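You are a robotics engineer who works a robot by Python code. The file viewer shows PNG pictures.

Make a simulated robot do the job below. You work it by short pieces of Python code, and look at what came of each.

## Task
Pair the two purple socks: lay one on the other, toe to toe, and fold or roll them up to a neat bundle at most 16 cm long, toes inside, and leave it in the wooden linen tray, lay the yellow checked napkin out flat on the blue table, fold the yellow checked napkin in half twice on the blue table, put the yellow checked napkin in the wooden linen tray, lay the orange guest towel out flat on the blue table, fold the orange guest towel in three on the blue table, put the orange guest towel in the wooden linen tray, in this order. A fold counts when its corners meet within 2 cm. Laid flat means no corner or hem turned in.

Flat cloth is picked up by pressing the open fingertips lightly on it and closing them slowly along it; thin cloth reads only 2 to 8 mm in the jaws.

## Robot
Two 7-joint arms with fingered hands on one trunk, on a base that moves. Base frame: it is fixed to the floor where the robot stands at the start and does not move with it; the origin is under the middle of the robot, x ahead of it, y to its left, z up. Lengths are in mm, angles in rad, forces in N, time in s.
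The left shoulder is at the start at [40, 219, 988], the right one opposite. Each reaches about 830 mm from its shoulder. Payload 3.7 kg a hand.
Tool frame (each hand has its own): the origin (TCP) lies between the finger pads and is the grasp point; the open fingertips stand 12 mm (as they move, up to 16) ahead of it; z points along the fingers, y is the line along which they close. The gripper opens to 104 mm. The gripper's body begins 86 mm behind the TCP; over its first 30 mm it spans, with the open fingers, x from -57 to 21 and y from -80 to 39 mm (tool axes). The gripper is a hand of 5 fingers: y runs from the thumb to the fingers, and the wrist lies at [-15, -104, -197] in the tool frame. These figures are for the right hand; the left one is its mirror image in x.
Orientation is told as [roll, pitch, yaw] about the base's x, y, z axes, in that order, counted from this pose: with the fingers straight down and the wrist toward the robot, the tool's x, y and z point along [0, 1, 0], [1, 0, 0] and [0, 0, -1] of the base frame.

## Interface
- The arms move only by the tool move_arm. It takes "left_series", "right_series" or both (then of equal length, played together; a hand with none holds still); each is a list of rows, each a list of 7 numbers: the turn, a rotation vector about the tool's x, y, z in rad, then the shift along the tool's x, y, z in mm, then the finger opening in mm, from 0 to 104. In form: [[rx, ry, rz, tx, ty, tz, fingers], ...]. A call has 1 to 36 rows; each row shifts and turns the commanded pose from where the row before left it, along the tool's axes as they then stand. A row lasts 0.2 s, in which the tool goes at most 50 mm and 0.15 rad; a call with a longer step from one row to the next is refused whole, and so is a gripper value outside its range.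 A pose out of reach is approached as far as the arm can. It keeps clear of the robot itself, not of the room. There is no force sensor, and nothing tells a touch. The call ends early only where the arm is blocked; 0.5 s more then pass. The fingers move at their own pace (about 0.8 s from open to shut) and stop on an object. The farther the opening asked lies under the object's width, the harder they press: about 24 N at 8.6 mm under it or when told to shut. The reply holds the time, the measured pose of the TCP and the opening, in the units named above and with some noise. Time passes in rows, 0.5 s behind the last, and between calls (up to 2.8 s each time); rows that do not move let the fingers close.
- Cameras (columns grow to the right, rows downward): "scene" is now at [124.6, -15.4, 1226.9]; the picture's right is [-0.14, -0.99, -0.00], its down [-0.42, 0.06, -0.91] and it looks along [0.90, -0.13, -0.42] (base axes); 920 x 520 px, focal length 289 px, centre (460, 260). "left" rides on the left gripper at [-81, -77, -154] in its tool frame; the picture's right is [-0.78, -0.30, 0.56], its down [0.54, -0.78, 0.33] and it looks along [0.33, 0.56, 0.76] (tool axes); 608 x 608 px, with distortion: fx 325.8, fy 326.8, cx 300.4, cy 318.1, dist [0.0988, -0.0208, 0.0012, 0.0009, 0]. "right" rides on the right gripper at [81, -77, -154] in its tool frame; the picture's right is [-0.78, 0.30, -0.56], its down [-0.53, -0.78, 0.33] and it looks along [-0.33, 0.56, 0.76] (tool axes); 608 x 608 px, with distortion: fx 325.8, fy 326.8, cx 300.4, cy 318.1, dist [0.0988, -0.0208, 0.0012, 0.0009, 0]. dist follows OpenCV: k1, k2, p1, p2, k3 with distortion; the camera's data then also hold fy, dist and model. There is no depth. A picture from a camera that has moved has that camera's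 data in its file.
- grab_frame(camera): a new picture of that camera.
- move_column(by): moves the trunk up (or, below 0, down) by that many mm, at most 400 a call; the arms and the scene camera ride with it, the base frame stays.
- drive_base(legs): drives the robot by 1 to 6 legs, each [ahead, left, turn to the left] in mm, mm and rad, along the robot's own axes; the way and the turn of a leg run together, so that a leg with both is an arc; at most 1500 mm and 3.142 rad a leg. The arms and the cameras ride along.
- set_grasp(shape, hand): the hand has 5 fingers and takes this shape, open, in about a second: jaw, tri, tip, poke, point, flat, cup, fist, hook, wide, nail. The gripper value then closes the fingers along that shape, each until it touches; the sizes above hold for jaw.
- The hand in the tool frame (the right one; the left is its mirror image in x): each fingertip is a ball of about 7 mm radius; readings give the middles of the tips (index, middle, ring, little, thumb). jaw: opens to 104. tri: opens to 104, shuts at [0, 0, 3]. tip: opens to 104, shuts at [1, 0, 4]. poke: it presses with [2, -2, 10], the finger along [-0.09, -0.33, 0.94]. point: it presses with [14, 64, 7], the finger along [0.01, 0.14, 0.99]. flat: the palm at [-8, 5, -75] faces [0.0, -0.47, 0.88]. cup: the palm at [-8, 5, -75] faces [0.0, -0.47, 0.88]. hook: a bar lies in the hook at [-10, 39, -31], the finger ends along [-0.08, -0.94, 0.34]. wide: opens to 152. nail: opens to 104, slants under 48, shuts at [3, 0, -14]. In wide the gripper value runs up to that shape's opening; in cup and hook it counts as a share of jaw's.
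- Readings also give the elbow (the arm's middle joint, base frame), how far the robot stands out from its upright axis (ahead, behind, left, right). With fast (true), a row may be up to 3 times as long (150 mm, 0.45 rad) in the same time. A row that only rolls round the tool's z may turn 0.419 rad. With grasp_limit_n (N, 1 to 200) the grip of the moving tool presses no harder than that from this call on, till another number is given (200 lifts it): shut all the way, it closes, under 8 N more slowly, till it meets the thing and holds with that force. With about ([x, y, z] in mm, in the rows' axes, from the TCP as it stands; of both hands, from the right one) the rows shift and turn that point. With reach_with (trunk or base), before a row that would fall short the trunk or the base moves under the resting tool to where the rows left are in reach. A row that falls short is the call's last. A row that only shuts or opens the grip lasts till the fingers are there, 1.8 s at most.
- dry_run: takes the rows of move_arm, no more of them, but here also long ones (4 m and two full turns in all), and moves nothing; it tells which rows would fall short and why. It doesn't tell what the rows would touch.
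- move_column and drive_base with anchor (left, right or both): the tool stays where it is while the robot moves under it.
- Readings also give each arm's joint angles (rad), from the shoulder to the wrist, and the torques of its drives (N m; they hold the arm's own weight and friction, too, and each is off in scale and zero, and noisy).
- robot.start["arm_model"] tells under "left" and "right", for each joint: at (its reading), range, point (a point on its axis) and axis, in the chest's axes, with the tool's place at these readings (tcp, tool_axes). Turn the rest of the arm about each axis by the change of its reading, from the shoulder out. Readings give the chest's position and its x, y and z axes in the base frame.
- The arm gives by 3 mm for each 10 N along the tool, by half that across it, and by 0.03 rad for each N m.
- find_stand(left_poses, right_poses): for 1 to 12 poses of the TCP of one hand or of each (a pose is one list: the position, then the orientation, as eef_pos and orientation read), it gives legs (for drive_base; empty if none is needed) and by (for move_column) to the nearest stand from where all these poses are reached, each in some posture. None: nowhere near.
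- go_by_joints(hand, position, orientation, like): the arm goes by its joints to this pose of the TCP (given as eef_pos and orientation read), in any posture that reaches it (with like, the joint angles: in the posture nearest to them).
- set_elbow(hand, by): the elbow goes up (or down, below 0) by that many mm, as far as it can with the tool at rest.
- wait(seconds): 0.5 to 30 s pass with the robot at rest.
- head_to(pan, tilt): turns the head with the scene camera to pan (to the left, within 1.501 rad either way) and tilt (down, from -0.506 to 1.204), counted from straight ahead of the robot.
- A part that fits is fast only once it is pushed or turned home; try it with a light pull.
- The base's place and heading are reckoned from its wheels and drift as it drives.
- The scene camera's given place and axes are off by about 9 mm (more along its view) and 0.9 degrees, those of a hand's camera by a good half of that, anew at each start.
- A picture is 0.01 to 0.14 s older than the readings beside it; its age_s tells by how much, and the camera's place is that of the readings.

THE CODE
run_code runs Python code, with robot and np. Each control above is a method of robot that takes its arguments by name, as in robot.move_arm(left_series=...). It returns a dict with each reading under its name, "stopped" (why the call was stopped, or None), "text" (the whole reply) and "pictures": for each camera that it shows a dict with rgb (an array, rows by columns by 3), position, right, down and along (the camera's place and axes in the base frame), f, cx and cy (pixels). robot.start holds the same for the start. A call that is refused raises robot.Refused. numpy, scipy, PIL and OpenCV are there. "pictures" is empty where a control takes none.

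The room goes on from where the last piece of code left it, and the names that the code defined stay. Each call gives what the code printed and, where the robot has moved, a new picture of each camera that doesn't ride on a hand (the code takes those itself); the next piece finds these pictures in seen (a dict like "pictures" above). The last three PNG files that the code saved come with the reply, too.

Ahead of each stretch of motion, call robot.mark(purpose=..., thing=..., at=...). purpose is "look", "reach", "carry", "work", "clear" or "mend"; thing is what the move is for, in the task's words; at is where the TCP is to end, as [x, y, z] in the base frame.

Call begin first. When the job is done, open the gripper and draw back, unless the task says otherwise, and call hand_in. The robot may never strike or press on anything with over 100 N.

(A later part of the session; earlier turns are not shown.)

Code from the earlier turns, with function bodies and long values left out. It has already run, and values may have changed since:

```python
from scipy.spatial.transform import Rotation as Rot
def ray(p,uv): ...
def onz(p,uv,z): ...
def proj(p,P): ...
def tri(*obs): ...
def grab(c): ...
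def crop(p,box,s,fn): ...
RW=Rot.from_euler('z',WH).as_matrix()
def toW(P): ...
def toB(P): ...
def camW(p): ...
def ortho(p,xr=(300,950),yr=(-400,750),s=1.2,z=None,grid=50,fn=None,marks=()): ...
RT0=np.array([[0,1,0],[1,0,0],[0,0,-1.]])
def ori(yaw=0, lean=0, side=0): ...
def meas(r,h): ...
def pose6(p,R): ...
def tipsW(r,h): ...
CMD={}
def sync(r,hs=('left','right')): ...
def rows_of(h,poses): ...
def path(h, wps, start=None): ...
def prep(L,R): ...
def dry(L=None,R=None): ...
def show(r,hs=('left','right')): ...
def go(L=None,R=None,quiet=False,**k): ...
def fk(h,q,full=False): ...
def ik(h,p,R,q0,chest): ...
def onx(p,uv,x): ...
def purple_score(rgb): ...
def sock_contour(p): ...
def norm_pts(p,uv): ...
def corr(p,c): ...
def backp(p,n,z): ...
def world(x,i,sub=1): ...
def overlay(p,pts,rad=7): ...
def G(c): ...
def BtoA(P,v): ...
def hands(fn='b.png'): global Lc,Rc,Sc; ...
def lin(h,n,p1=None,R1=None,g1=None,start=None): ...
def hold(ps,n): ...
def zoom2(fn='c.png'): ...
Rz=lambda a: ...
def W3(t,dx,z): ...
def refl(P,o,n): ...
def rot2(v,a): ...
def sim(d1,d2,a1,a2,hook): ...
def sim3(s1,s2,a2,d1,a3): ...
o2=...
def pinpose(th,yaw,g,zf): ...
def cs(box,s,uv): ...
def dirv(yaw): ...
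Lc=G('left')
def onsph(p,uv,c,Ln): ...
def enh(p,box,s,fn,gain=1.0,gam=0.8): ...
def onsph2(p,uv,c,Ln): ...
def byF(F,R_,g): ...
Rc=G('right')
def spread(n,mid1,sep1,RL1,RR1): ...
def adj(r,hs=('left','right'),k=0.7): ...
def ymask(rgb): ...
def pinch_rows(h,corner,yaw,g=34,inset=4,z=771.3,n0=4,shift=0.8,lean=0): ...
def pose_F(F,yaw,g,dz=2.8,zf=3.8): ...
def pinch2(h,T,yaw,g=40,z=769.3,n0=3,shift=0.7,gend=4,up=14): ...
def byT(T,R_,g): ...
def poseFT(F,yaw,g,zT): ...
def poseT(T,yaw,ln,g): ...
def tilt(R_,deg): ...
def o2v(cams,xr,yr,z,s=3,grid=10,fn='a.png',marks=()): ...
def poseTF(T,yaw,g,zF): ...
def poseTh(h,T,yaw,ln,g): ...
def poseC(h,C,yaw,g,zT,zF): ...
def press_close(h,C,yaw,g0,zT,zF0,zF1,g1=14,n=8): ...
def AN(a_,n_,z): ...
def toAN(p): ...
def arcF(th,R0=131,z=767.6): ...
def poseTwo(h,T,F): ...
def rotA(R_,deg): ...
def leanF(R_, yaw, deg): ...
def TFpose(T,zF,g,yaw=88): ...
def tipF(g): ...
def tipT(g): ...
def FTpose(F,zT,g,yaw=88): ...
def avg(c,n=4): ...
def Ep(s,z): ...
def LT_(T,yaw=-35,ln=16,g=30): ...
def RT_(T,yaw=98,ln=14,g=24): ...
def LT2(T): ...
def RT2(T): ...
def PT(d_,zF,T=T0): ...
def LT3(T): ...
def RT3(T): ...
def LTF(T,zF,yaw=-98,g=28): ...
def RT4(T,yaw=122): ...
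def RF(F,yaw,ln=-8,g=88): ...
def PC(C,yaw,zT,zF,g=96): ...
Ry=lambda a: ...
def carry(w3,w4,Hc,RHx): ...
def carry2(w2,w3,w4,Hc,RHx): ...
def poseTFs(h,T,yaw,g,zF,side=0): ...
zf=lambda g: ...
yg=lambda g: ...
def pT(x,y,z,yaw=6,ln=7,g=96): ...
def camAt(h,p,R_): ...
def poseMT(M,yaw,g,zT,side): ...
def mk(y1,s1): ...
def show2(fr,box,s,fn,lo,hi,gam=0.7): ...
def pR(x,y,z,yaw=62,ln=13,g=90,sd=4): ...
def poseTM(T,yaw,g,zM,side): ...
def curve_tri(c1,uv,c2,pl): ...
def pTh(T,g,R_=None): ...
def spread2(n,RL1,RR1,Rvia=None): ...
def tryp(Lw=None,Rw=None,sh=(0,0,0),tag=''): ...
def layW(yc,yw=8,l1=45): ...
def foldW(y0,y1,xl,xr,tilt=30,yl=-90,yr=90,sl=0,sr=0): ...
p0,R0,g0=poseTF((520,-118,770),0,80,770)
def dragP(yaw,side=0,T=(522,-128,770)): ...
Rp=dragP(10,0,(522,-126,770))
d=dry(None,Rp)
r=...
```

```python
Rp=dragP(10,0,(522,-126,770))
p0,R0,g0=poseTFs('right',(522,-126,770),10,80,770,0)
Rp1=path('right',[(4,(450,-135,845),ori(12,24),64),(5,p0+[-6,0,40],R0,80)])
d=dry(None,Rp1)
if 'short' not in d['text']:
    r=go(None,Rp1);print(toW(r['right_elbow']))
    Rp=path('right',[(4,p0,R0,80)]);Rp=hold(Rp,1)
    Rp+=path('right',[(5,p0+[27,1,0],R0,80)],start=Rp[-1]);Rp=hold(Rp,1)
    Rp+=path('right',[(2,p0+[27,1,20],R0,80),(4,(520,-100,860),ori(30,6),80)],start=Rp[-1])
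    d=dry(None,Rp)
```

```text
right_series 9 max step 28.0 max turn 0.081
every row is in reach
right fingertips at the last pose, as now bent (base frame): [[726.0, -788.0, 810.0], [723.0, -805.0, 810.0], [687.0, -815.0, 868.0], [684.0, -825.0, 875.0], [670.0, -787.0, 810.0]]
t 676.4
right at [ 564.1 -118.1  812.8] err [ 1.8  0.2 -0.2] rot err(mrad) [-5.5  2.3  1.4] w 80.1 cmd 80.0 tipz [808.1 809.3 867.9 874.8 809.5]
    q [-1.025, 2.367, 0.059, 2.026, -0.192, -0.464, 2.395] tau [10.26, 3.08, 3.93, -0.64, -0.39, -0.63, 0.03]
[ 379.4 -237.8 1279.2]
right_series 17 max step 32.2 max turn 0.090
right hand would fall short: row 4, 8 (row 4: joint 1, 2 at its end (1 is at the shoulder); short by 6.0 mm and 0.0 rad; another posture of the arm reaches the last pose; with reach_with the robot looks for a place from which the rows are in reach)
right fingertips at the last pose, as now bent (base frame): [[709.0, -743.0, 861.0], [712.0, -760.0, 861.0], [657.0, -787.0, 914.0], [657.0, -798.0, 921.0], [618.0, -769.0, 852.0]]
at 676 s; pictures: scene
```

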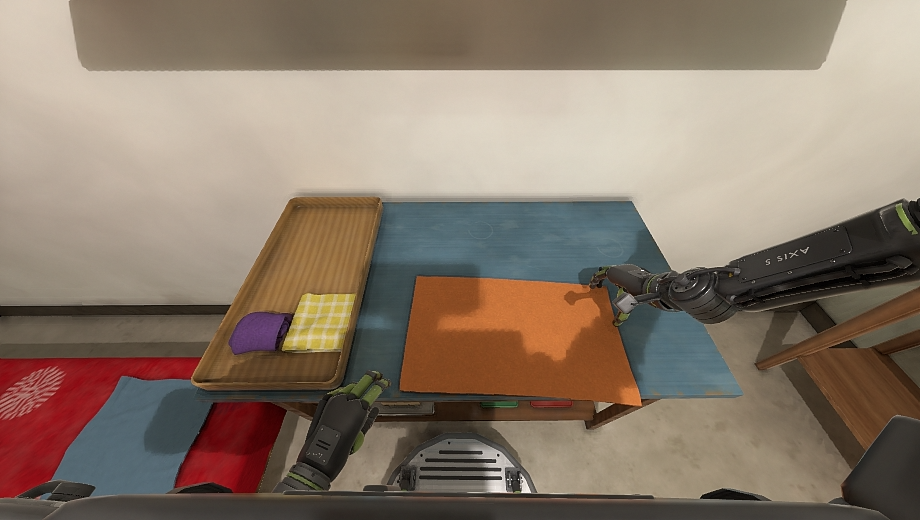

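```python
def dragP2(T,yaw=10,side=0,dz=0):
    p0,R0,g0=poseTFs('right',T,yaw,80,770,side);p0=p0+[0,0,dz]
    Rp=path('right',[(4,p0,R0,80)]);Rp=hold(Rp,1)
    Rp+=path('right',[(5,p0+[27,1,0],R0,80)],start=Rp[-1]);Rp=hold(Rp,1)
    Rp+=path('right',[(2,p0+[27,1,20],R0,80),(4,(560,-100,880+dz),ori(20,6),80)],start=Rp[-1]);return Rp
for T,sd,dz in(((522,-126,770),0,25),((500,-126,770),0,0),((480,-126,770),0,0),((522,-126,770),10,0),((500,-126,770),10,0),((522,-100,770),0,0),((540,-126,770),0,0)):
    kw,_=prep(None,dragP2(T,10,sd,dz));print(T,sd,dz,robot.dry_run(**kw)['text'].split('\n')[0][:140])
```

```text
(522, -126, 770) 0 25 every row is in reach
(500, -126, 770) 0 0 right hand would fall short: row 4, 9 (row 4: joint 1 at its end (1 is at the shoulder); short by 3.0 mm and 0.0 rad; another posture of the
(480, -126, 770) 0 0 right hand would fall short: row 8 (row 8: joint 1 at its end (1 is at the shoulder); short by 7.0 mm and 0.0 rad; another posture of the ar
(522, -126, 770) 10 0 right hand would fall short: row 4, 7, 9 (row 4: joint 1, 7 at its end (1 is at the shoulder); short by 7.0 mm and 0.035 rad; another postur
(500, -126, 770) 10 0 right hand would fall short: row 4, 9 (row 4: joint 1 at its end (1 is at the shoulder); short by 4.0 mm and 0.017 rad; another posture of t
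(522, -100, 770) 0 0 right hand would fall short: row 4, 8 (row 4: joint 1, 2 at its end (1 is at the shoulder); short by 11.0 mm and 0.0 rad; another posture of
(540, -126, 770) 0 0 right hand would fall short: row 4, 8 (row 4: joint 1, 2 at its end (1 is at the shoulder); short by 10.0 mm and 0.0 rad; another posture of
at 676 s; pictures: scene
```

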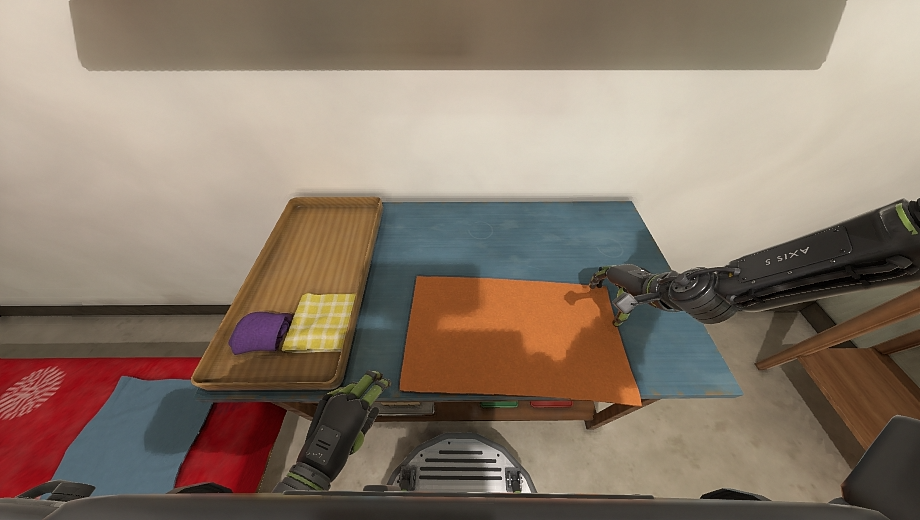

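```python
z0=r['chest position'][2]
r=robot.move_column(by=-26);dzc=r['chest position'][2]-z0;print(r['stopped'],dzc)
for h in CMD: CMD[h]=(CMD[h][0]+[0,0,-26],CMD[h][1],CMD[h][2])
show(r,['left','right'])
Rp=dragP2((520,-126,770),10,0,0)
d=dry(None,Rp)
if 'short' not in d['text']:
    r=go(None,Rp[:5]);
    r=go(None,Rp[5:]);hands()
    o2([Sc],(340,740),(-220,440),765,s=1.8)
```

```text
None -25.299999999999955
left at [361.1 349.7 789.6] err [-0.9  1.7  0.6] rot err(mrad) [-2.8 -1.1 -4.8] w 39.9 cmd 40.0 tipz [804.  804.1 827.4 831.4 769.9]
    q [-0.164, 1.121, -1.396, 2.334, -1.497, -1.126, 1.874] tau [0.86, 6.94, 0.52, 5.77, -1.29, -0.26, 0.08]
right at [ 564.2 -117.1  787.8] err [1.8 1.2 0.8] rot err(mrad) [-5.5  2.3  1.4] w 80.1 cmd 80.0 tipz [783.1 784.3 842.9 849.8 784.5]
    q [-1.023, 2.361, 0.066, 2.028, -0.178, -0.464, 2.375] tau [9.26, 3.51, 3.97, -1.0, -0.33, -0.65, 0.08]
right_series 17 max step 28.9 max turn 0.049
every row is in reach
right fingertips at the last pose, as now bent (base frame): [[749.0, -764.0, 881.0], [750.0, -781.0, 881.0], [690.0, -798.0, 934.0], [689.0, -809.0, 941.0], [655.0, -773.0, 872.0]]
t 678.8
right at [ 568.5 -117.6  776.4] err [2.1 0.7 3.4] rot err(mrad) [-5.1  0.3  1.4] w 79.9 cmd 80.0 tipz [771.8 773.  831.5 838.4 772.6]
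    q [-1.087, 2.354, 0.105, 1.988, -0.188, -0.469, 2.374] tau [9.13, 3.86, 4.19, -0.72, -0.27, -0.6, -0.03]
t 682.2
right at [ 563.4 -100.   880.1] err [ 3.4 -0.   0.1] rot err(mrad) [-5.5 -2.3  0.3] w 78.8 cmd 80.0 tipz [880.  882.  934.3 941.  872.3]
    q [-0.646, 2.297, -0.058, 2.171, -0.197, -0.3, 2.231] tau [7.61, 6.44, 4.85, -1.61, -0.14, -0.43, 0.02]
at 682 s; pictures: scene, b.png, a.png
```

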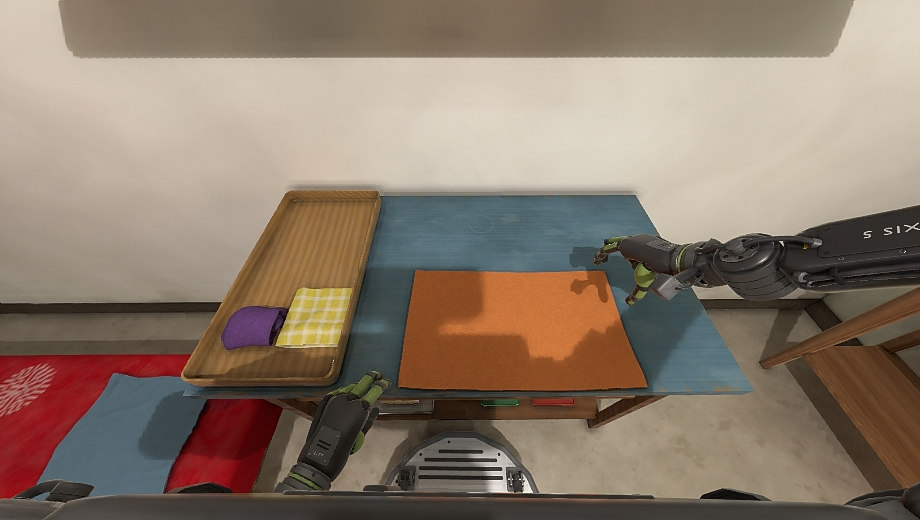

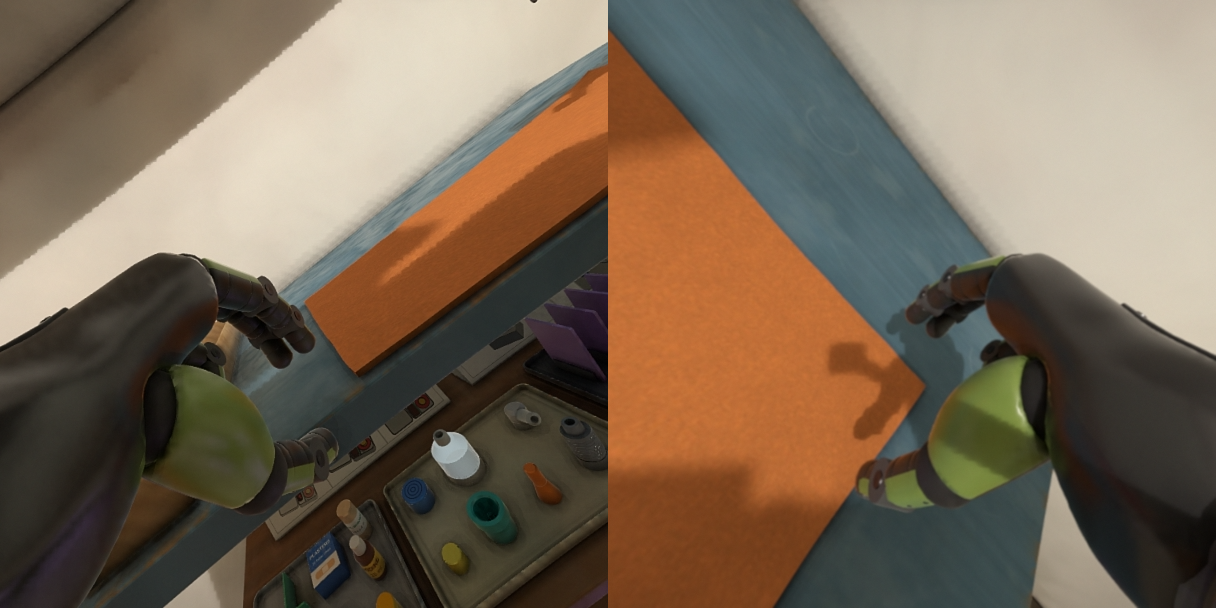

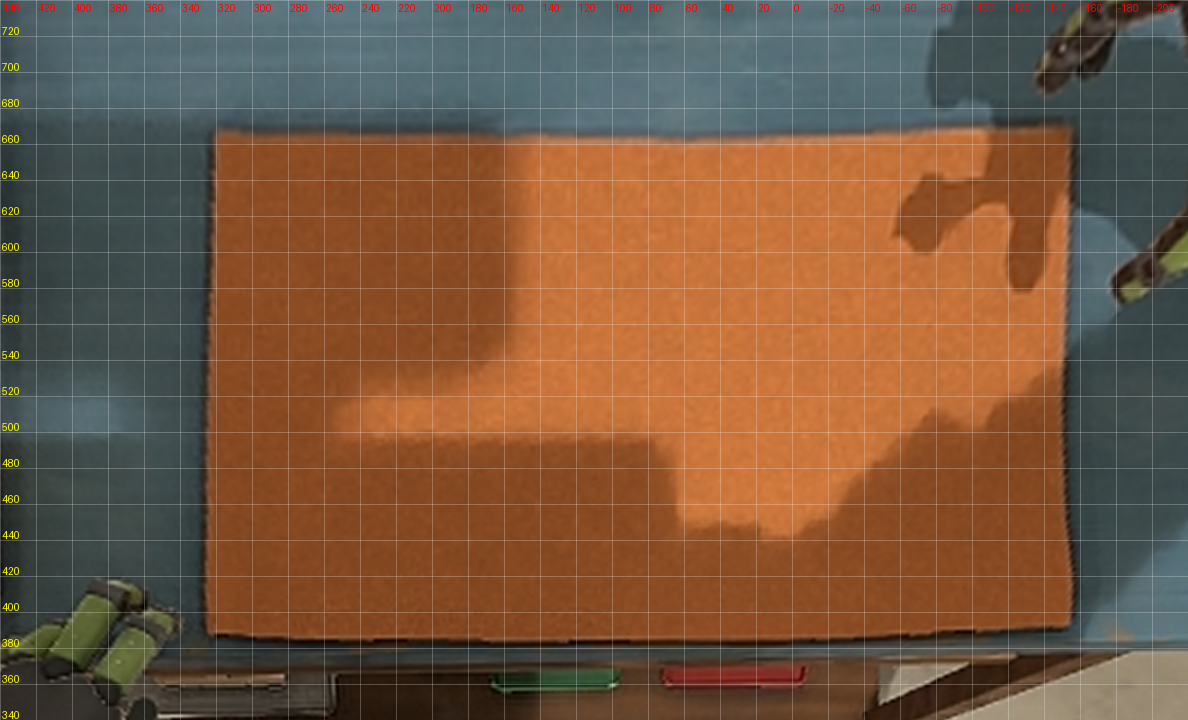

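```python
for g in (96,80,70,60,50,40,30,20,10,0): print(g,np.round(tipF(g),1),np.round(tipT(g),1))
Sc=avg('scene',4)
def omask(p):
    a=p['rgb'].astype(float);return (a[...,0]>1.35*a[...,1])&(a[...,0]>2.0*a[...,2])&(a[...,0]>70)
o2([Sc],(360,700),(-190,360),765,s=2.5)
a,b=foldW(4,290,631,414)
a[0]=(2,(520,300,880),ori(-40,20),60);b[0]=(2,(490,-50,870),ori(55,3),70)
for dz in (0,-25,-50): tryp(a,b,(0,0,dz),f'D dz{dz}:')
```

```text
96 [ 0.5 55.   3.5] [  0.5 -55.    2.1]
80 [ 0.5 47.   3.6] [  0.5 -47.    2.4]
70 [ 0.5 42.   3.7] [  0.5 -42.    2.5]
60 [ 0.5 37.   3.8] [  0.5 -37.    2.7]
50 [ 0.5 32.   3.9] [  0.5 -32.    2.8]
40 [ 0.5 27.   4.1] [  0.5 -27.    3. ]
30 [ 0.5 22.   4.3] [  0.5 -22.    3.2]
20 [ 0.5 17.   4.2] [  0.5 -17.    3.4]
10 [ 0.5 12.   4. ] [  0.5 -12.    3.7]
0 [0.5 7.  3.9] [ 0.5 -7.   3.9]
D dz0: left hand would fall short: row 1, 2 (row 1: joint 4 at its end (1 is at the shoulder); short by 20.0 mm and 0.052 rad; another posture of the arm reaches the last pose; with reach_with the robot looks for a place from which the r | right hand would fall short: row 6, 7, 8, 9 (row 6: joint 2 at its end (1 is at the shoulder); short by 28.0 mm and 0.035 rad; another posture of the arm reaches the last pose; with reach_with the robot looks for a place from whic
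D dz-25: left hand would fall short: row 1, 2, 3 (row 1: joint 4 at its end (1 is at the shoulder); short by 42.0 mm and 0.105 rad; another posture of the arm reaches the last pose; with reach_with the robot looks for a place from which th | right hand would fall short: row 7, 8, 9 (row 7: joint 2, 7 at its end (1 is at the shoulder); short by 40.0 mm and 0.052 rad; another posture of the arm reaches the last pose; with reach_with the robot looks for a place from whic
D dz-50: left hand would fall short: row 1, 2, 3, 4 (row 1: joint 4 at its end (1 is at the shoulder); short by 57.0 mm and 0.14 rad; another posture of the arm reaches the last pose; with reach_with the robot looks for a place from which  | right hand would fall short: row 7, 8, 9 (row 7: joint 2, 7 at its end (1 is at the shoulder); short by 21.0 mm and 0.035 rad; another posture of the arm reaches the last pose; with reach_with the robot looks for a place from whic
at 682 s; pictures: scene, a.png
```

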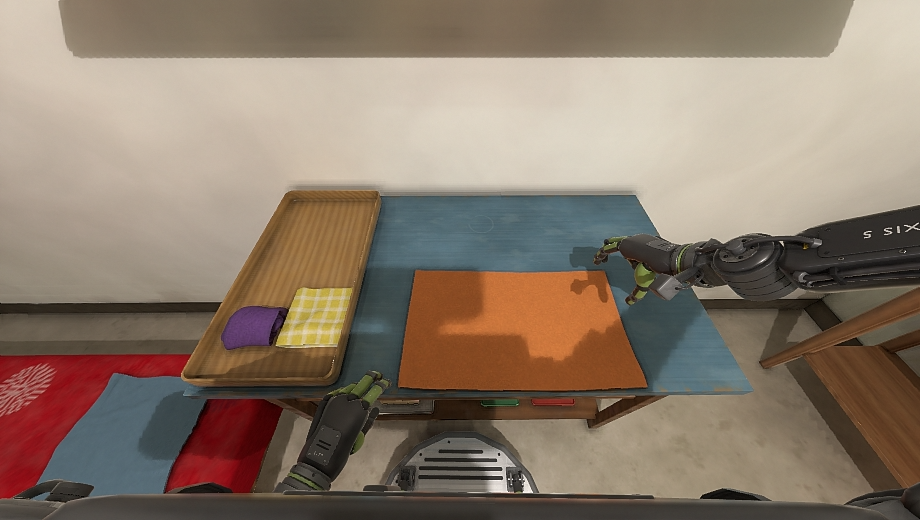

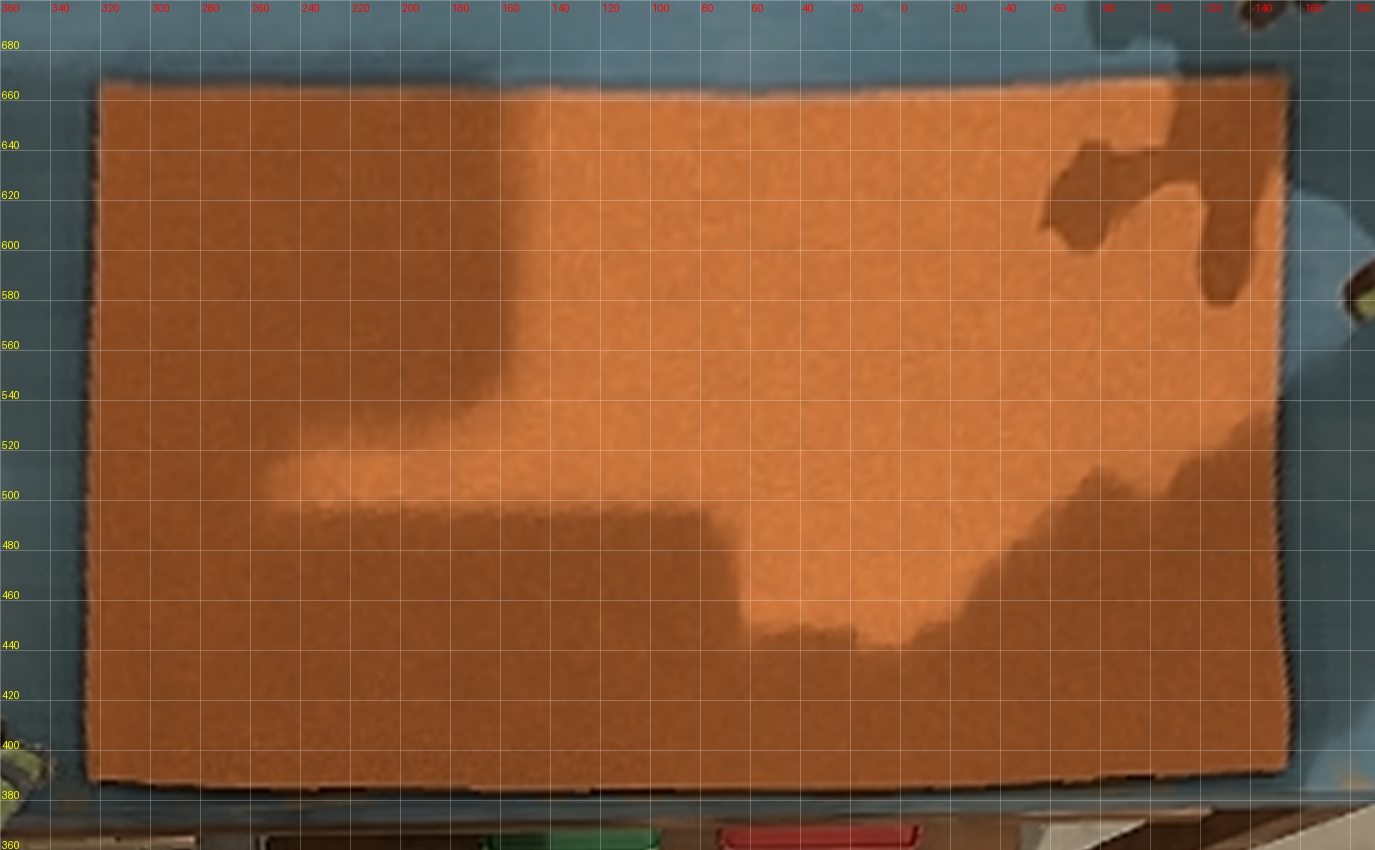

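```python
from scipy.optimize import least_squares
def FK(h,q,full=False):
    m=robot.start['arm_model'][h];R_=np.eye(3);t=np.zeros(3);pts=[]
    for a0,pt,ax,qi in zip(m['at'],m['point'],m['axis'],q):
        pt=np.array(pt);pts.append(R_@pt+t)
        Ri=Rot.from_rotvec(np.array(ax)/np.linalg.norm(ax)*(qi-a0)).as_matrix()
        t=R_@(pt-Ri@pt)+t;R_=R_@Ri
    C=np.array(r['chest position']);A=np.array(r['chest axes']).T
    p=toW(C+A@(R_@np.array(m['tcp'])+t));Rw=RW.T@A@R_@np.array(m['tool_axes']).T
    if full: return p,Rw,[toW(C+A@x) for x in pts]
    return p,Rw
qR=np.array(r['right_joint angles']);print(FK('right',qR)[0],meas(r,'right')[0],np.abs(FK('right',qR)[1]-meas(r,'right')[1]).max())
def IK(h,p,R_,q0,w=3):
    rg=np.array(robot.start['arm_model'][h]['range'])
    f=lambda q:np.r_[FK(h,q)[0]-p,200*Rot.from_matrix(FK(h,q)[1]@R_.T).as_rotvec(),w*(q-q0)]
    s=least_squares(f,np.clip(q0,rg[:,0]+.06,rg[:,1]-.06),bounds=(rg[:,0]+.05,rg[:,1]-.05));return s.x,np.linalg.norm(s.fun[:6])
for tgt,Rt in(((414,4,860),ori(90,0)),((480,-30,880),ori(70,3))):
  for q0 in([0.3,1.0,-0.9,2.1,0,-0.7,1.5],[0.5,0.7,-1.0,2.1,0,-1,2],[0,1.3,-0.6,2.2,0,-0.4,2.4],[0.8,1.1,-1.2,2.1,0.5,-0.7,1.5]):
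    q,e=IK('right',np.array(tgt,float),Rt,np.array(q0));P=np.array([FK('right',qR+(q-qR)*s)[0] for s in np.linspace(0,1,11)])
    print(tgt,q.round(2),round(e,1),'elbow',FK('right',q,True)[2][3].round(),'minz',P[:,2].min().round(),'mid',P[5].round())
```

```text
[564.  -99.5 881.5] [ 563.4 -100.   880.1] 0.0021950324527690857
(414, 4, 860) [-0.8  2.3  0.1  2.3 -0.2  0.2  1.3] 0.1 elbow [ 340. -248. 1295.] minz 858.0 mid [491. -41. 861.]
(414, 4, 860) [ 0.9  1.4 -1.2  2.3 -1.4  0.9  2.4] 0.2 elbow [ 245. -325. 1101.] minz 860.0 mid [464. -76. 894.]
(414, 4, 860) [ 0.5  1.3 -0.8  2.3 -1.5  1.   2.4] 0.2 elbow [ 236. -321. 1074.] minz 860.0 mid [459. -57. 894.]
(414, 4, 860) [ 0.8  1.3 -1.1  2.3  1.7 -1.  -0.8] 0.3 elbow [ 243. -324. 1093.] minz 837.0 mid [ 501. -211.  866.]
(480, -30, 880) [-0.7  2.2  0.   2.2 -0.1  0.3  1.5] 0.2 elbow [ 308. -270. 1292.] minz 873.0 mid [521. -64. 873.]
(480, -30, 880) [ 0.2  1.2 -0.3  2.2  1.6 -1.1 -0.6] 0.4 elbow [ 218. -312. 1036.] minz 859.0 mid [ 551. -206.  887.]
(480, -30, 880) [ 0.5  1.4 -0.7  2.2 -1.4  0.9  2.5] 0.2 elbow [ 227. -327. 1091.] minz 880.0 mid [500. -82. 910.]
(480, -30, 880) [ 0.8  1.4 -1.   2.2  1.7 -0.9 -0.6] 0.3 elbow [ 231. -329. 1108.] minz 859.0 mid [ 527. -228.  887.]
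at 682 s; pictures: none, as the robot has not moved
```

```python
def follow(h,q,P,pr=3):
    for i,(p,R_,g) in enumerate(P):
        q,e=IK(h,p,R_,q,w=3)
        if i%pr==pr-1 or i==len(P)-1: print(' ',i,np.round(p),q.round(2),round(e,1),FK(h,q,True)[2][3].round())
    return q
R0=ori(90,0);st=(np.array([414,4,860.]),R0,76)
P=path('right',[(3,(414,4,774),R0,76),(6,(414,130,880),leanF(R0,90,15),0),(6,(414,270,795),leanF(R0,90,35),0),(3,(414,330,800),leanF(R0,90,35),0)],start=st)
for q0 in ([0.5,1.3,-0.8,2.3,-1.5,1.0,2.4],[0.5,1.3,-0.8,2.3,1.64,-1.0,-0.74]):
    print(q0);follow('right',np.array(q0),P)
print('left');qL=np.array(r['left_joint angles']);print(qL)
R0=ori(-90,0)
P=path('left',[(4,(430,310,820),ori(-35,35),60),(5,(540,170,850),ori(-65,18),70),(4,(631,4,830),R0,76),(2,(631,4,774),R0,76),(6,(631,130,880),leanF(R0,90,15),0),(6,(631,270,795),leanF(R0,90,35),0),(3,(631,330,800),leanF(R0,90,35),0)])
follow('left',qL,P);dry(P,None)
```

```text
[0.5, 1.3, -0.8, 2.3, -1.5, 1.0, 2.4]
  2 [414.   4. 774.] [ 0.4  1.2 -0.9  2.2 -1.6  0.9  2.2] 0.0 [ 234. -310. 1037.]
  5 [414.  50. 827.] [ 0.6  1.  -0.9  2.3 -1.8  1.2  2.7] 0.0 [ 284. -281. 1008.]
  8 [414. 130. 880.] [ 0.6  0.5 -0.8  2.3 -2.   1.9  3. ] 0.1 [ 358. -147.  925.]
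  11 [414. 201. 838.] [ 0.6  0.2 -1.   2.1 -2.3  2.   3. ] 5.6 [368. -56. 902.]
  14 [414. 270. 795.] [ 0.7 -0.1 -1.2  1.7 -2.5  2.   3. ] 5.0 [370.  29. 906.]
  17 [414. 330. 800.] [ 0.7 -0.3 -1.2  1.5 -2.6  1.9  3. ] 0.0 [366.  89. 922.]
[0.5, 1.3, -0.8, 2.3, 1.64, -1.0, -0.74]
  2 [414.   4. 774.] [ 0.4  1.2 -0.9  2.2  1.5 -0.9 -0.9] 0.0 [ 234. -310. 1037.]
  5 [414.  50. 827.] [ 0.6  1.  -0.9  2.3  1.3 -1.2 -0.5] 0.0 [ 284. -281. 1008.]
  8 [414. 130. 880.] [ 0.9  0.6 -1.1  2.3  1.2 -1.6 -0.1] 0.0 [ 387. -188.  986.]
  11 [414. 201. 838.] [ 0.9  0.3 -1.3  2.1  1.  -1.7  0. ] 0.0 [424. -89. 968.]
  14 [414. 270. 795.] [ 0.9 -0.  -1.4  1.7  0.9 -1.8  0.1] 0.0 [429.   9. 964.]
  17 [414. 330. 800.] [ 0.9 -0.2 -1.4  1.5  0.9 -1.7  0. ] 0.0 [424.  68. 976.]
left
[-0.2  1.1 -1.4  2.3 -1.5 -1.1  1.9]
  2 [410. 323. 812.] [ 0.1  1.2 -1.3  2.4 -1.1 -0.8  1.7] 0.0 [ 186.  706. 1014.]
  5 [472. 267. 835.] [ 0.7  1.1 -1.5  2.4 -0.2 -0.6  1.2] 0.1 [ 281.  688. 1021.]
  8 [540. 170. 850.] [ 1.4  0.6 -1.9  2.   0.6 -0.4  0.8] 0.1 [ 432.  595. 1099.]
  11 [621.  24. 838.] [ 1.4 -0.  -1.7  1.1  1.8 -0.7 -0.5] 0.1 [ 483.  396. 1087.]
  14 [631.   4. 774.] [ 1.2 -0.3 -1.6  0.6  1.9 -0.8 -0.9] 0.0 [ 456.  318. 1049.]
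  17 [631.  50. 827.] [ 1.3  0.  -1.6  1.   1.9 -0.8 -0.8] 0.0 [ 477.  414. 1061.]
  20 [631. 130. 880.] [ 1.3  0.4 -1.5  1.3  2.  -0.8 -0.9] 0.0 [ 465.  512. 1068.]
  23 [631. 201. 838.] [ 1.1  0.5 -1.3  1.3  2.2 -0.9 -1.3] 0.0 [ 421.  562. 1014.]
  26 [631. 270. 795.] [ 0.8  0.6 -1.1  1.1  2.4 -1.1 -1.7] 0.0 [385. 578. 976.]
  29 [631. 330. 800.] [ 0.8  0.7 -1.1  1.1  2.4 -1.2 -1.7] 0.0 [374. 601. 985.]
left_series 30 max step 62.7 max turn 0.134
every row is in reach
left fingertips at the last pose, as now bent (base frame): [[890.0, -408.0, 813.0], [907.0, -414.0, 813.0], [942.0, -361.0, 841.0], [955.0, -359.0, 846.0], [914.0, -368.0, 782.0]]
at 682 s; pictures: scene
```

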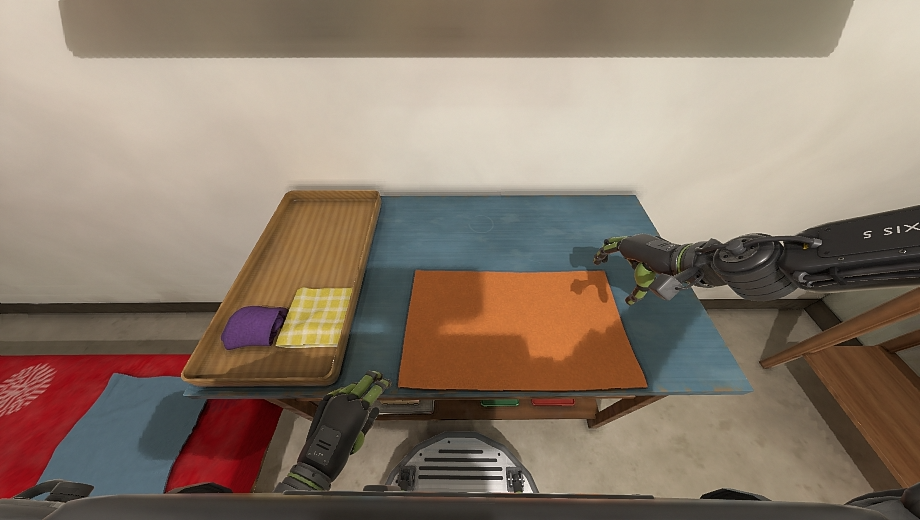

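```python
def oriB(R_): return list(Rot.from_matrix(RW@R_@RT0.T).as_euler('xyz'))
p,Rm,_=meas(r,'right');print(np.round(oriB(Rm),3),r['right_orientation'])
robot.mark(purpose='reach',thing='orange guest towel (pinch at the one-third line)',at=list(toB((414,4,774))))
r=robot.go_by_joints(hand='right',position=list(toB((414,4,862))),orientation=oriB(ori(90,0)),like=[0.6,1.3,-0.9,2.3,1.64,-1.0,-0.74])
print(r['stopped']);CMD['right']=(np.array([414,4,862.]),ori(90,0),80);show(r,['right'])
if not r['stopped']:
    robot.mark(purpose='reach',thing='orange guest towel (pinch at the one-third line)',at=list(toB((631,4,774))))
    Lp=path('left',[(4,(430,310,822),ori(-35,35),60),(5,(540,170,852),ori(-65,18),70),(6,(631,4,862),ori(-90,0),80)])
    d=dry(Lp,None)
    if 'short' not in d['text']:
        r=go(Lp,None)
        r=robot.move_column(by=-35);print(r['stopped'],r['chest position'])
        for h in CMD: CMD[h]=(CMD[h][0]+[0,0,-35],CMD[h][1],CMD[h][2])
        show(r,['left','right']);hands()
        o2([Lc,Rc],(360,700),(-190,360),765,s=1.4)
```

```text
[-0.  -0.1  0. ] [-0.006, -0.105, 0.016]
None
right at [414.    4.1 862.7] err [0.  0.1 0.7] rot err(mrad) [-3.  -0.   3.2] w 78.9 cmd 80 tipz [857.5 859.5 917.8 924.6 860. ]
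    q [0.543, 1.3, -0.815, 2.311, 1.663, -1.049, -0.777] tau [4.74, 6.69, 6.51, 1.2, 0.52, 0.57, 0.07]
left_series 15 max step 40.0 max turn 0.120
every row is in reach
left fingertips at the last pose, as now bent (base frame): [[781.0, -718.0, 860.0], [798.0, -723.0, 860.0], [824.0, -696.0, 919.0], [835.0, -698.0, 926.0], [807.0, -669.0, 860.0]]
t 689.7
left at [630.1   4.9 862.6] err [-0.9  0.9  0.6] rot err(mrad) [-1.   2.  -6.2] w 80.2 cmd 80.0 tipz [857.9 858.2 917.7 924.6 858.9]
    q [1.456, -0.155, -1.71, 0.88, 1.976, -0.869, -0.719] tau [15.98, -0.84, 5.65, 0.27, 0.38, 0.43, 0.06]
None [394.7, -352.9, 1117.0]
left at [627.5   4.8 827.2] err [-3.5  0.8  0.2] rot err(mrad) [-3.  -2.  -3.2] w 80.2 cmd 80.0 tipz [822.5 823.  882.4 889.3 823.4]
    q [1.44, -0.157, -1.702, 0.878, 1.955, -0.866, -0.717] tau [15.18, -0.96, 5.25, 0.28, 0.28, 0.52, 0.04]
right at [415.1   3.1 826.4] err [ 1.1 -0.9 -0.6] rot err(mrad) [-1.   1.   1.2] w 78.9 cmd 80 tipz [821.3 823.2 881.5 888.3 823.6]
    q [0.592, 1.311, -0.873, 2.316, 1.665, -1.031, -0.77] tau [5.15, 6.08, 5.98, 1.69, 0.35, 0.51, 0.03]
at 691 s; pictures: scene, b.png, a.png
```

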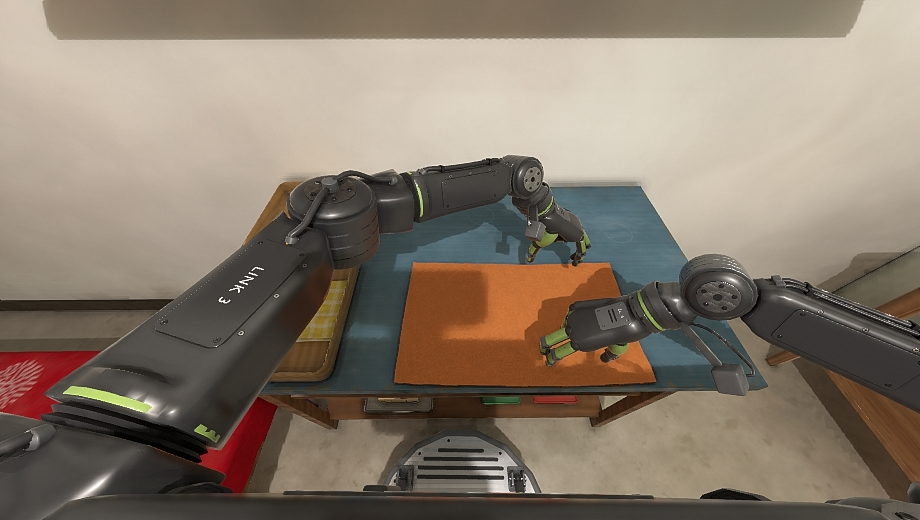

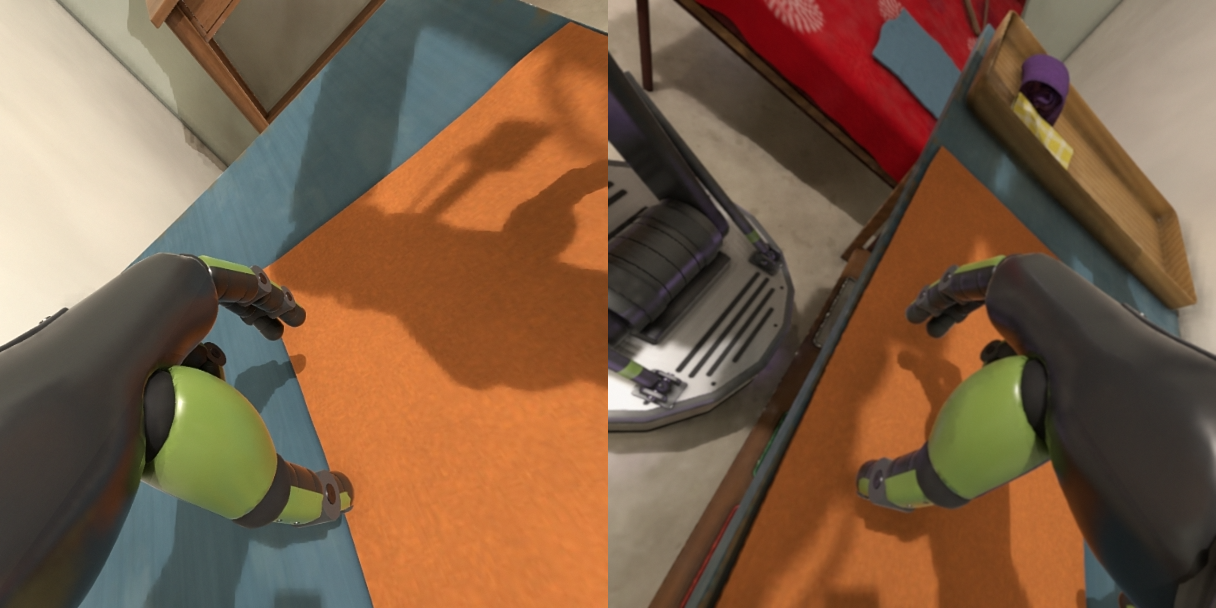

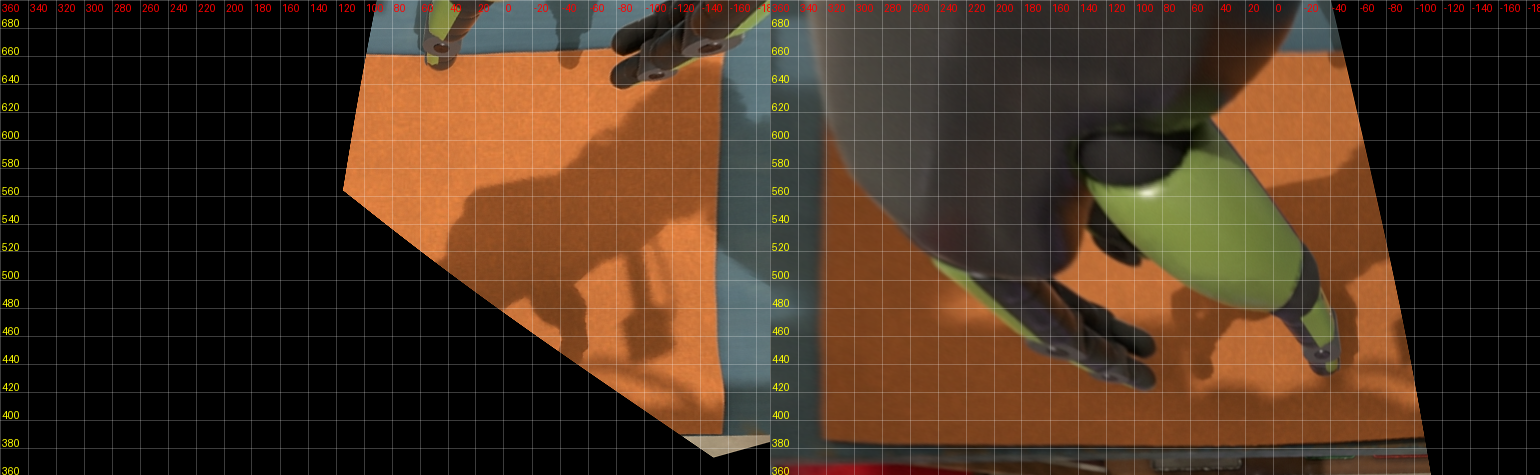

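```python
robot.mark(purpose='reach',thing='orange guest towel (pinch at the one-third line)',at=list(toB((412,4,775))))
def pinchP(h,C,yaw,g0=80,z0=770.5,z1=772,n=15):
    P=path(h,[(5,)+poseC(h,C,yaw,g0,z0,z0)]);P=hold(P,1)
    for g in np.linspace(g0,12,n+1)[1:]:
        z=np.interp(g,[30,60],[z1,z0]);P.append(poseC(h,C,yaw,g,z,z))
    return P
Lp=pinchP('left',(636,3.5),-90);Rp=pinchP('right',(411,4.5),90)
d=dry(Lp,Rp)
if 'short' not in d['text']:
    r=go(Lp[:6],Rp[:6]);
    Lp=Lp[6:]+[(Lp[-1][0]+[0,0,1],Lp[-1][1],0)]*2;Rp=Rp[6:]+[(Rp[-1][0]+[0,0,1],Rp[-1][1],0)]*2
    r=go(Lp,Rp);hands()
    o2([Sc],(360,700),(-190,360),765,s=2.5)
```

```text
left_series 21 max step 13.6 max turn 0.003
right_series 21 max step 13.5 max turn 0.003
every row is in reach
left fingertips at the last pose, as now bent (base frame): [[779.0, -739.0, 774.0], [795.0, -745.0, 774.0], [829.0, -699.0, 832.0], [840.0, -700.0, 839.0], [818.0, -653.0, 773.0]]
right fingertips at the last pose, as now bent (base frame): [[601.0, -578.0, 773.0], [617.0, -583.0, 774.0], [615.0, -641.0, 831.0], [625.0, -645.0, 838.0], [578.0, -670.0, 772.0]]
t 692.4
left at [635.6   3.9 773.6] err [-0.9  0.3  0.1] rot err(mrad) [-3.8  2.  -5.2] w 80.1 cmd 80.0 tipz [769.6 770.  828.6 835.5 769.1]
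    q [1.306, -0.206, -1.642, 0.724, 1.902, -0.864, -0.85] tau [15.54, -1.86, 4.17, 0.93, 0.17, 0.31, 0.13]
right at [411.6   3.3 773.8] err [ 0.1 -1.2  0.3] rot err(mrad) [-2.2  5.   0.3] w 79.3 cmd 80.0 tipz [770.8 770.2 828.7 835.4 770.5]
    q [0.492, 1.271, -0.934, 2.239, 1.583, -0.939, -0.853] tau [4.76, 7.15, 5.4, 1.94, 0.19, 0.36, -0.15]
t 699.0
left at [633.4   3.7 777.9] err [-3.1  0.2  1.1] rot err(mrad) [-0.1  1.  -5.2] w 11.4 cmd 0 tipz [774.4 775.  843.9 847.8 777.3]
    q [1.314, -0.19, -1.644, 0.759, 1.892, -0.857, -0.826] tau [16.18, -2.05, 5.25, 1.07, 0.41, 0.39, 0.06]
right at [412.4   5.3 777.1] err [0.9 0.8 0.3] rot err(mrad) [3.1 5.  0.3] w 14.4 cmd 0 tipz [774.7 773.6 842.3 847.5 776.6]
    q [0.49, 1.276, -0.93, 2.246, 1.593, -0.93, -0.857] tau [4.39, 6.71, 5.88, 2.54, 0.52, 0.36, 0.07]
at 699 s; pictures: scene, b.png, a.png
```

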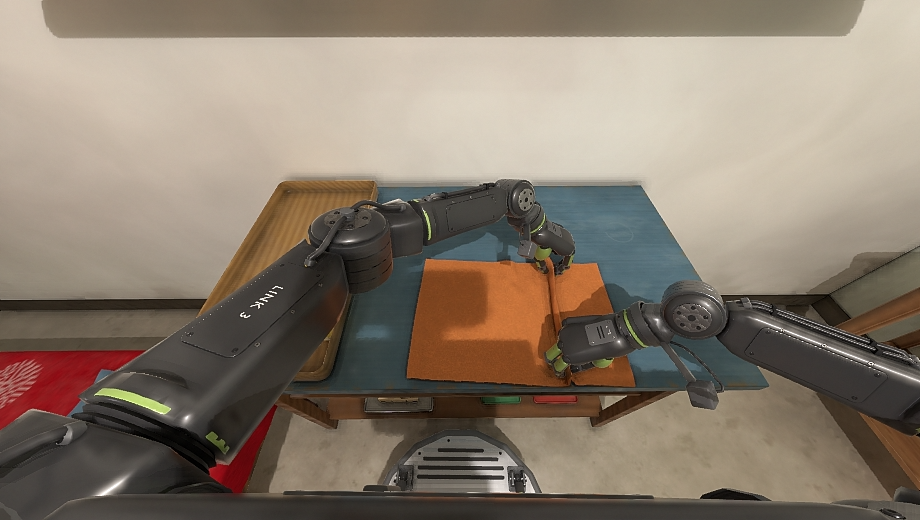

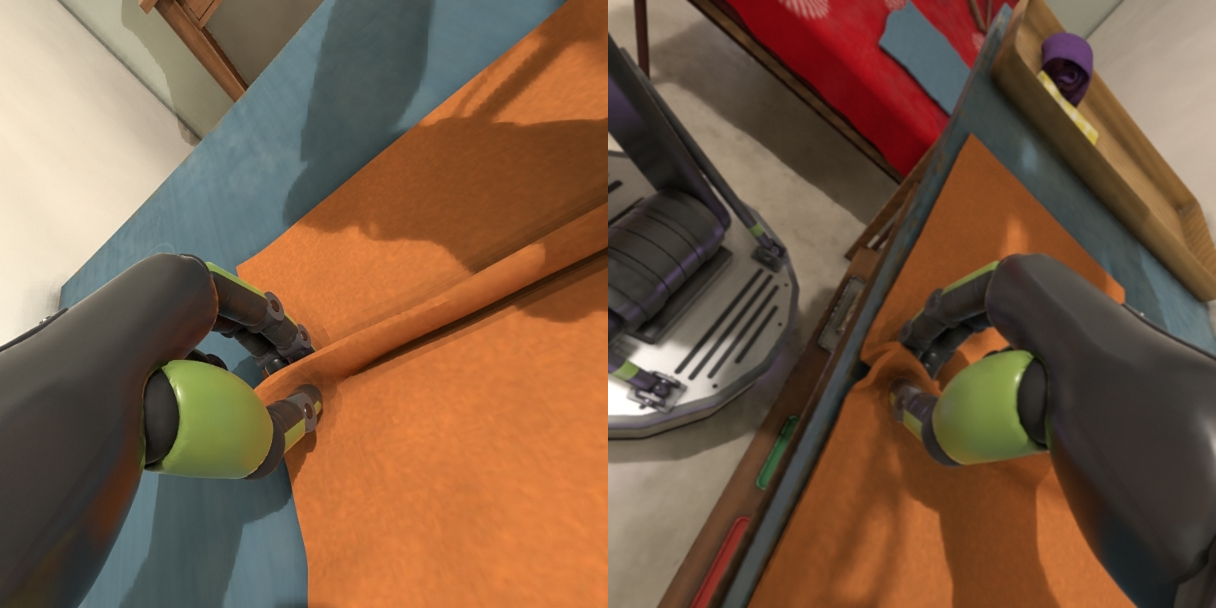

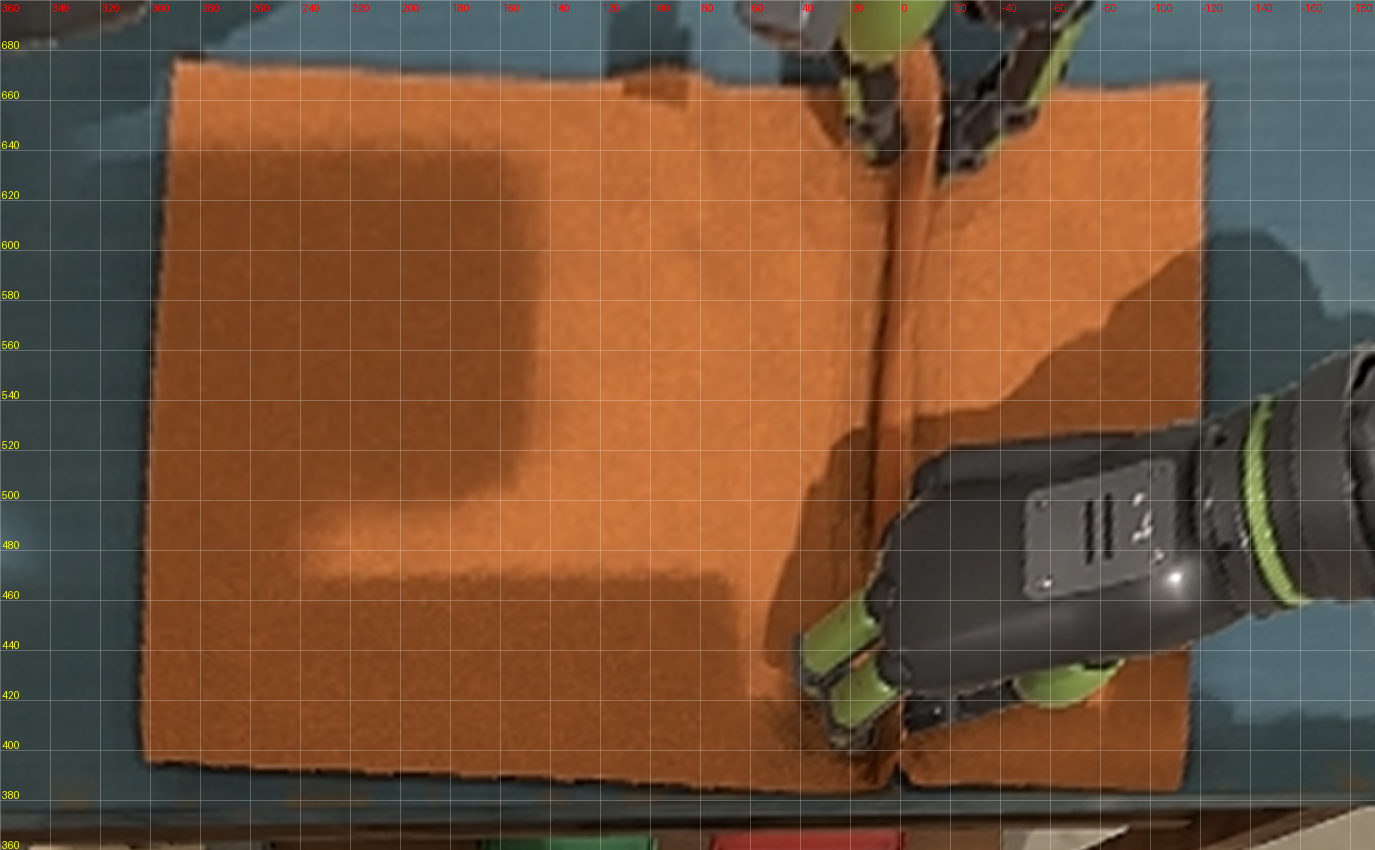

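```python
robot.mark(purpose='work',thing='orange guest towel (fold in three)',at=list(toB((423,262,806))))
RL0=ori(-90,0);RR0=ori(90,0)
W=[(4,0.17,832,4),(4,0.47,890,12),(4,0.76,868,22),(4,1.0,806,32)]
Lp=path('left',[(n,(636.5+10*s,3.6+(251-3.6)*s,z),leanF(ori(-90-2*s,0),90,t),0) for n,s,z,t in W])
Rp=path('right',[(n,(411.5+10*s,4.5+(261-4.5)*s,z),leanF(ori(90-2*s,0),90,t),0) for n,s,z,t in W])
d=dry(Lp,Rp)
if 'short' not in d['text']:
    r=go(Lp,Rp);hands()
    o2([Sc],(360,700),(20,360),770,s=2.5)
```

```text
left_series 16 max step 26.9 max turn 0.044
right_series 16 max step 27.4 max turn 0.044
every row is in reach
left fingertips at the last pose, as now bent (base frame): [[881.0, -478.0, 810.0], [898.0, -482.0, 810.0], [930.0, -440.0, 860.0], [942.0, -442.0, 863.0], [893.0, -464.0, 803.0]]
right fingertips at the last pose, as now bent (base frame): [[682.0, -373.0, 796.0], [699.0, -380.0, 797.0], [720.0, -365.0, 864.0], [732.0, -368.0, 869.0], [683.0, -389.0, 808.0]]
t 703.8
left at [643.5 249.8 805.7] err [-3.  -1.2 -0.3] rot err(mrad) [-4.1 -5.1 -0.8] w 10.7 cmd 0.0 tipz [810.  808.5 859.9 863.1 802.7]
    q [0.981, 0.581, -1.183, 1.199, 2.334, -1.028, -1.541] tau [14.63, 2.95, 5.79, 3.22, 0.84, -0.02, 0.07]
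right at [421.3 260.8 807.5] err [-0.2 -0.2  1.5] rot err(mrad) [ 2.1 -1.9  5.5] w 9.7 cmd 0.0 tipz [797.6 798.9 865.6 870.9 809.9]
    q [1.136, 0.044, -1.471, 1.85, 1.127, -1.672, 0.197] tau [9.83, -2.32, 6.88, 1.94, -0.05, 0.1, 0.06]
at 704 s; pictures: scene, b.png, a.png
```

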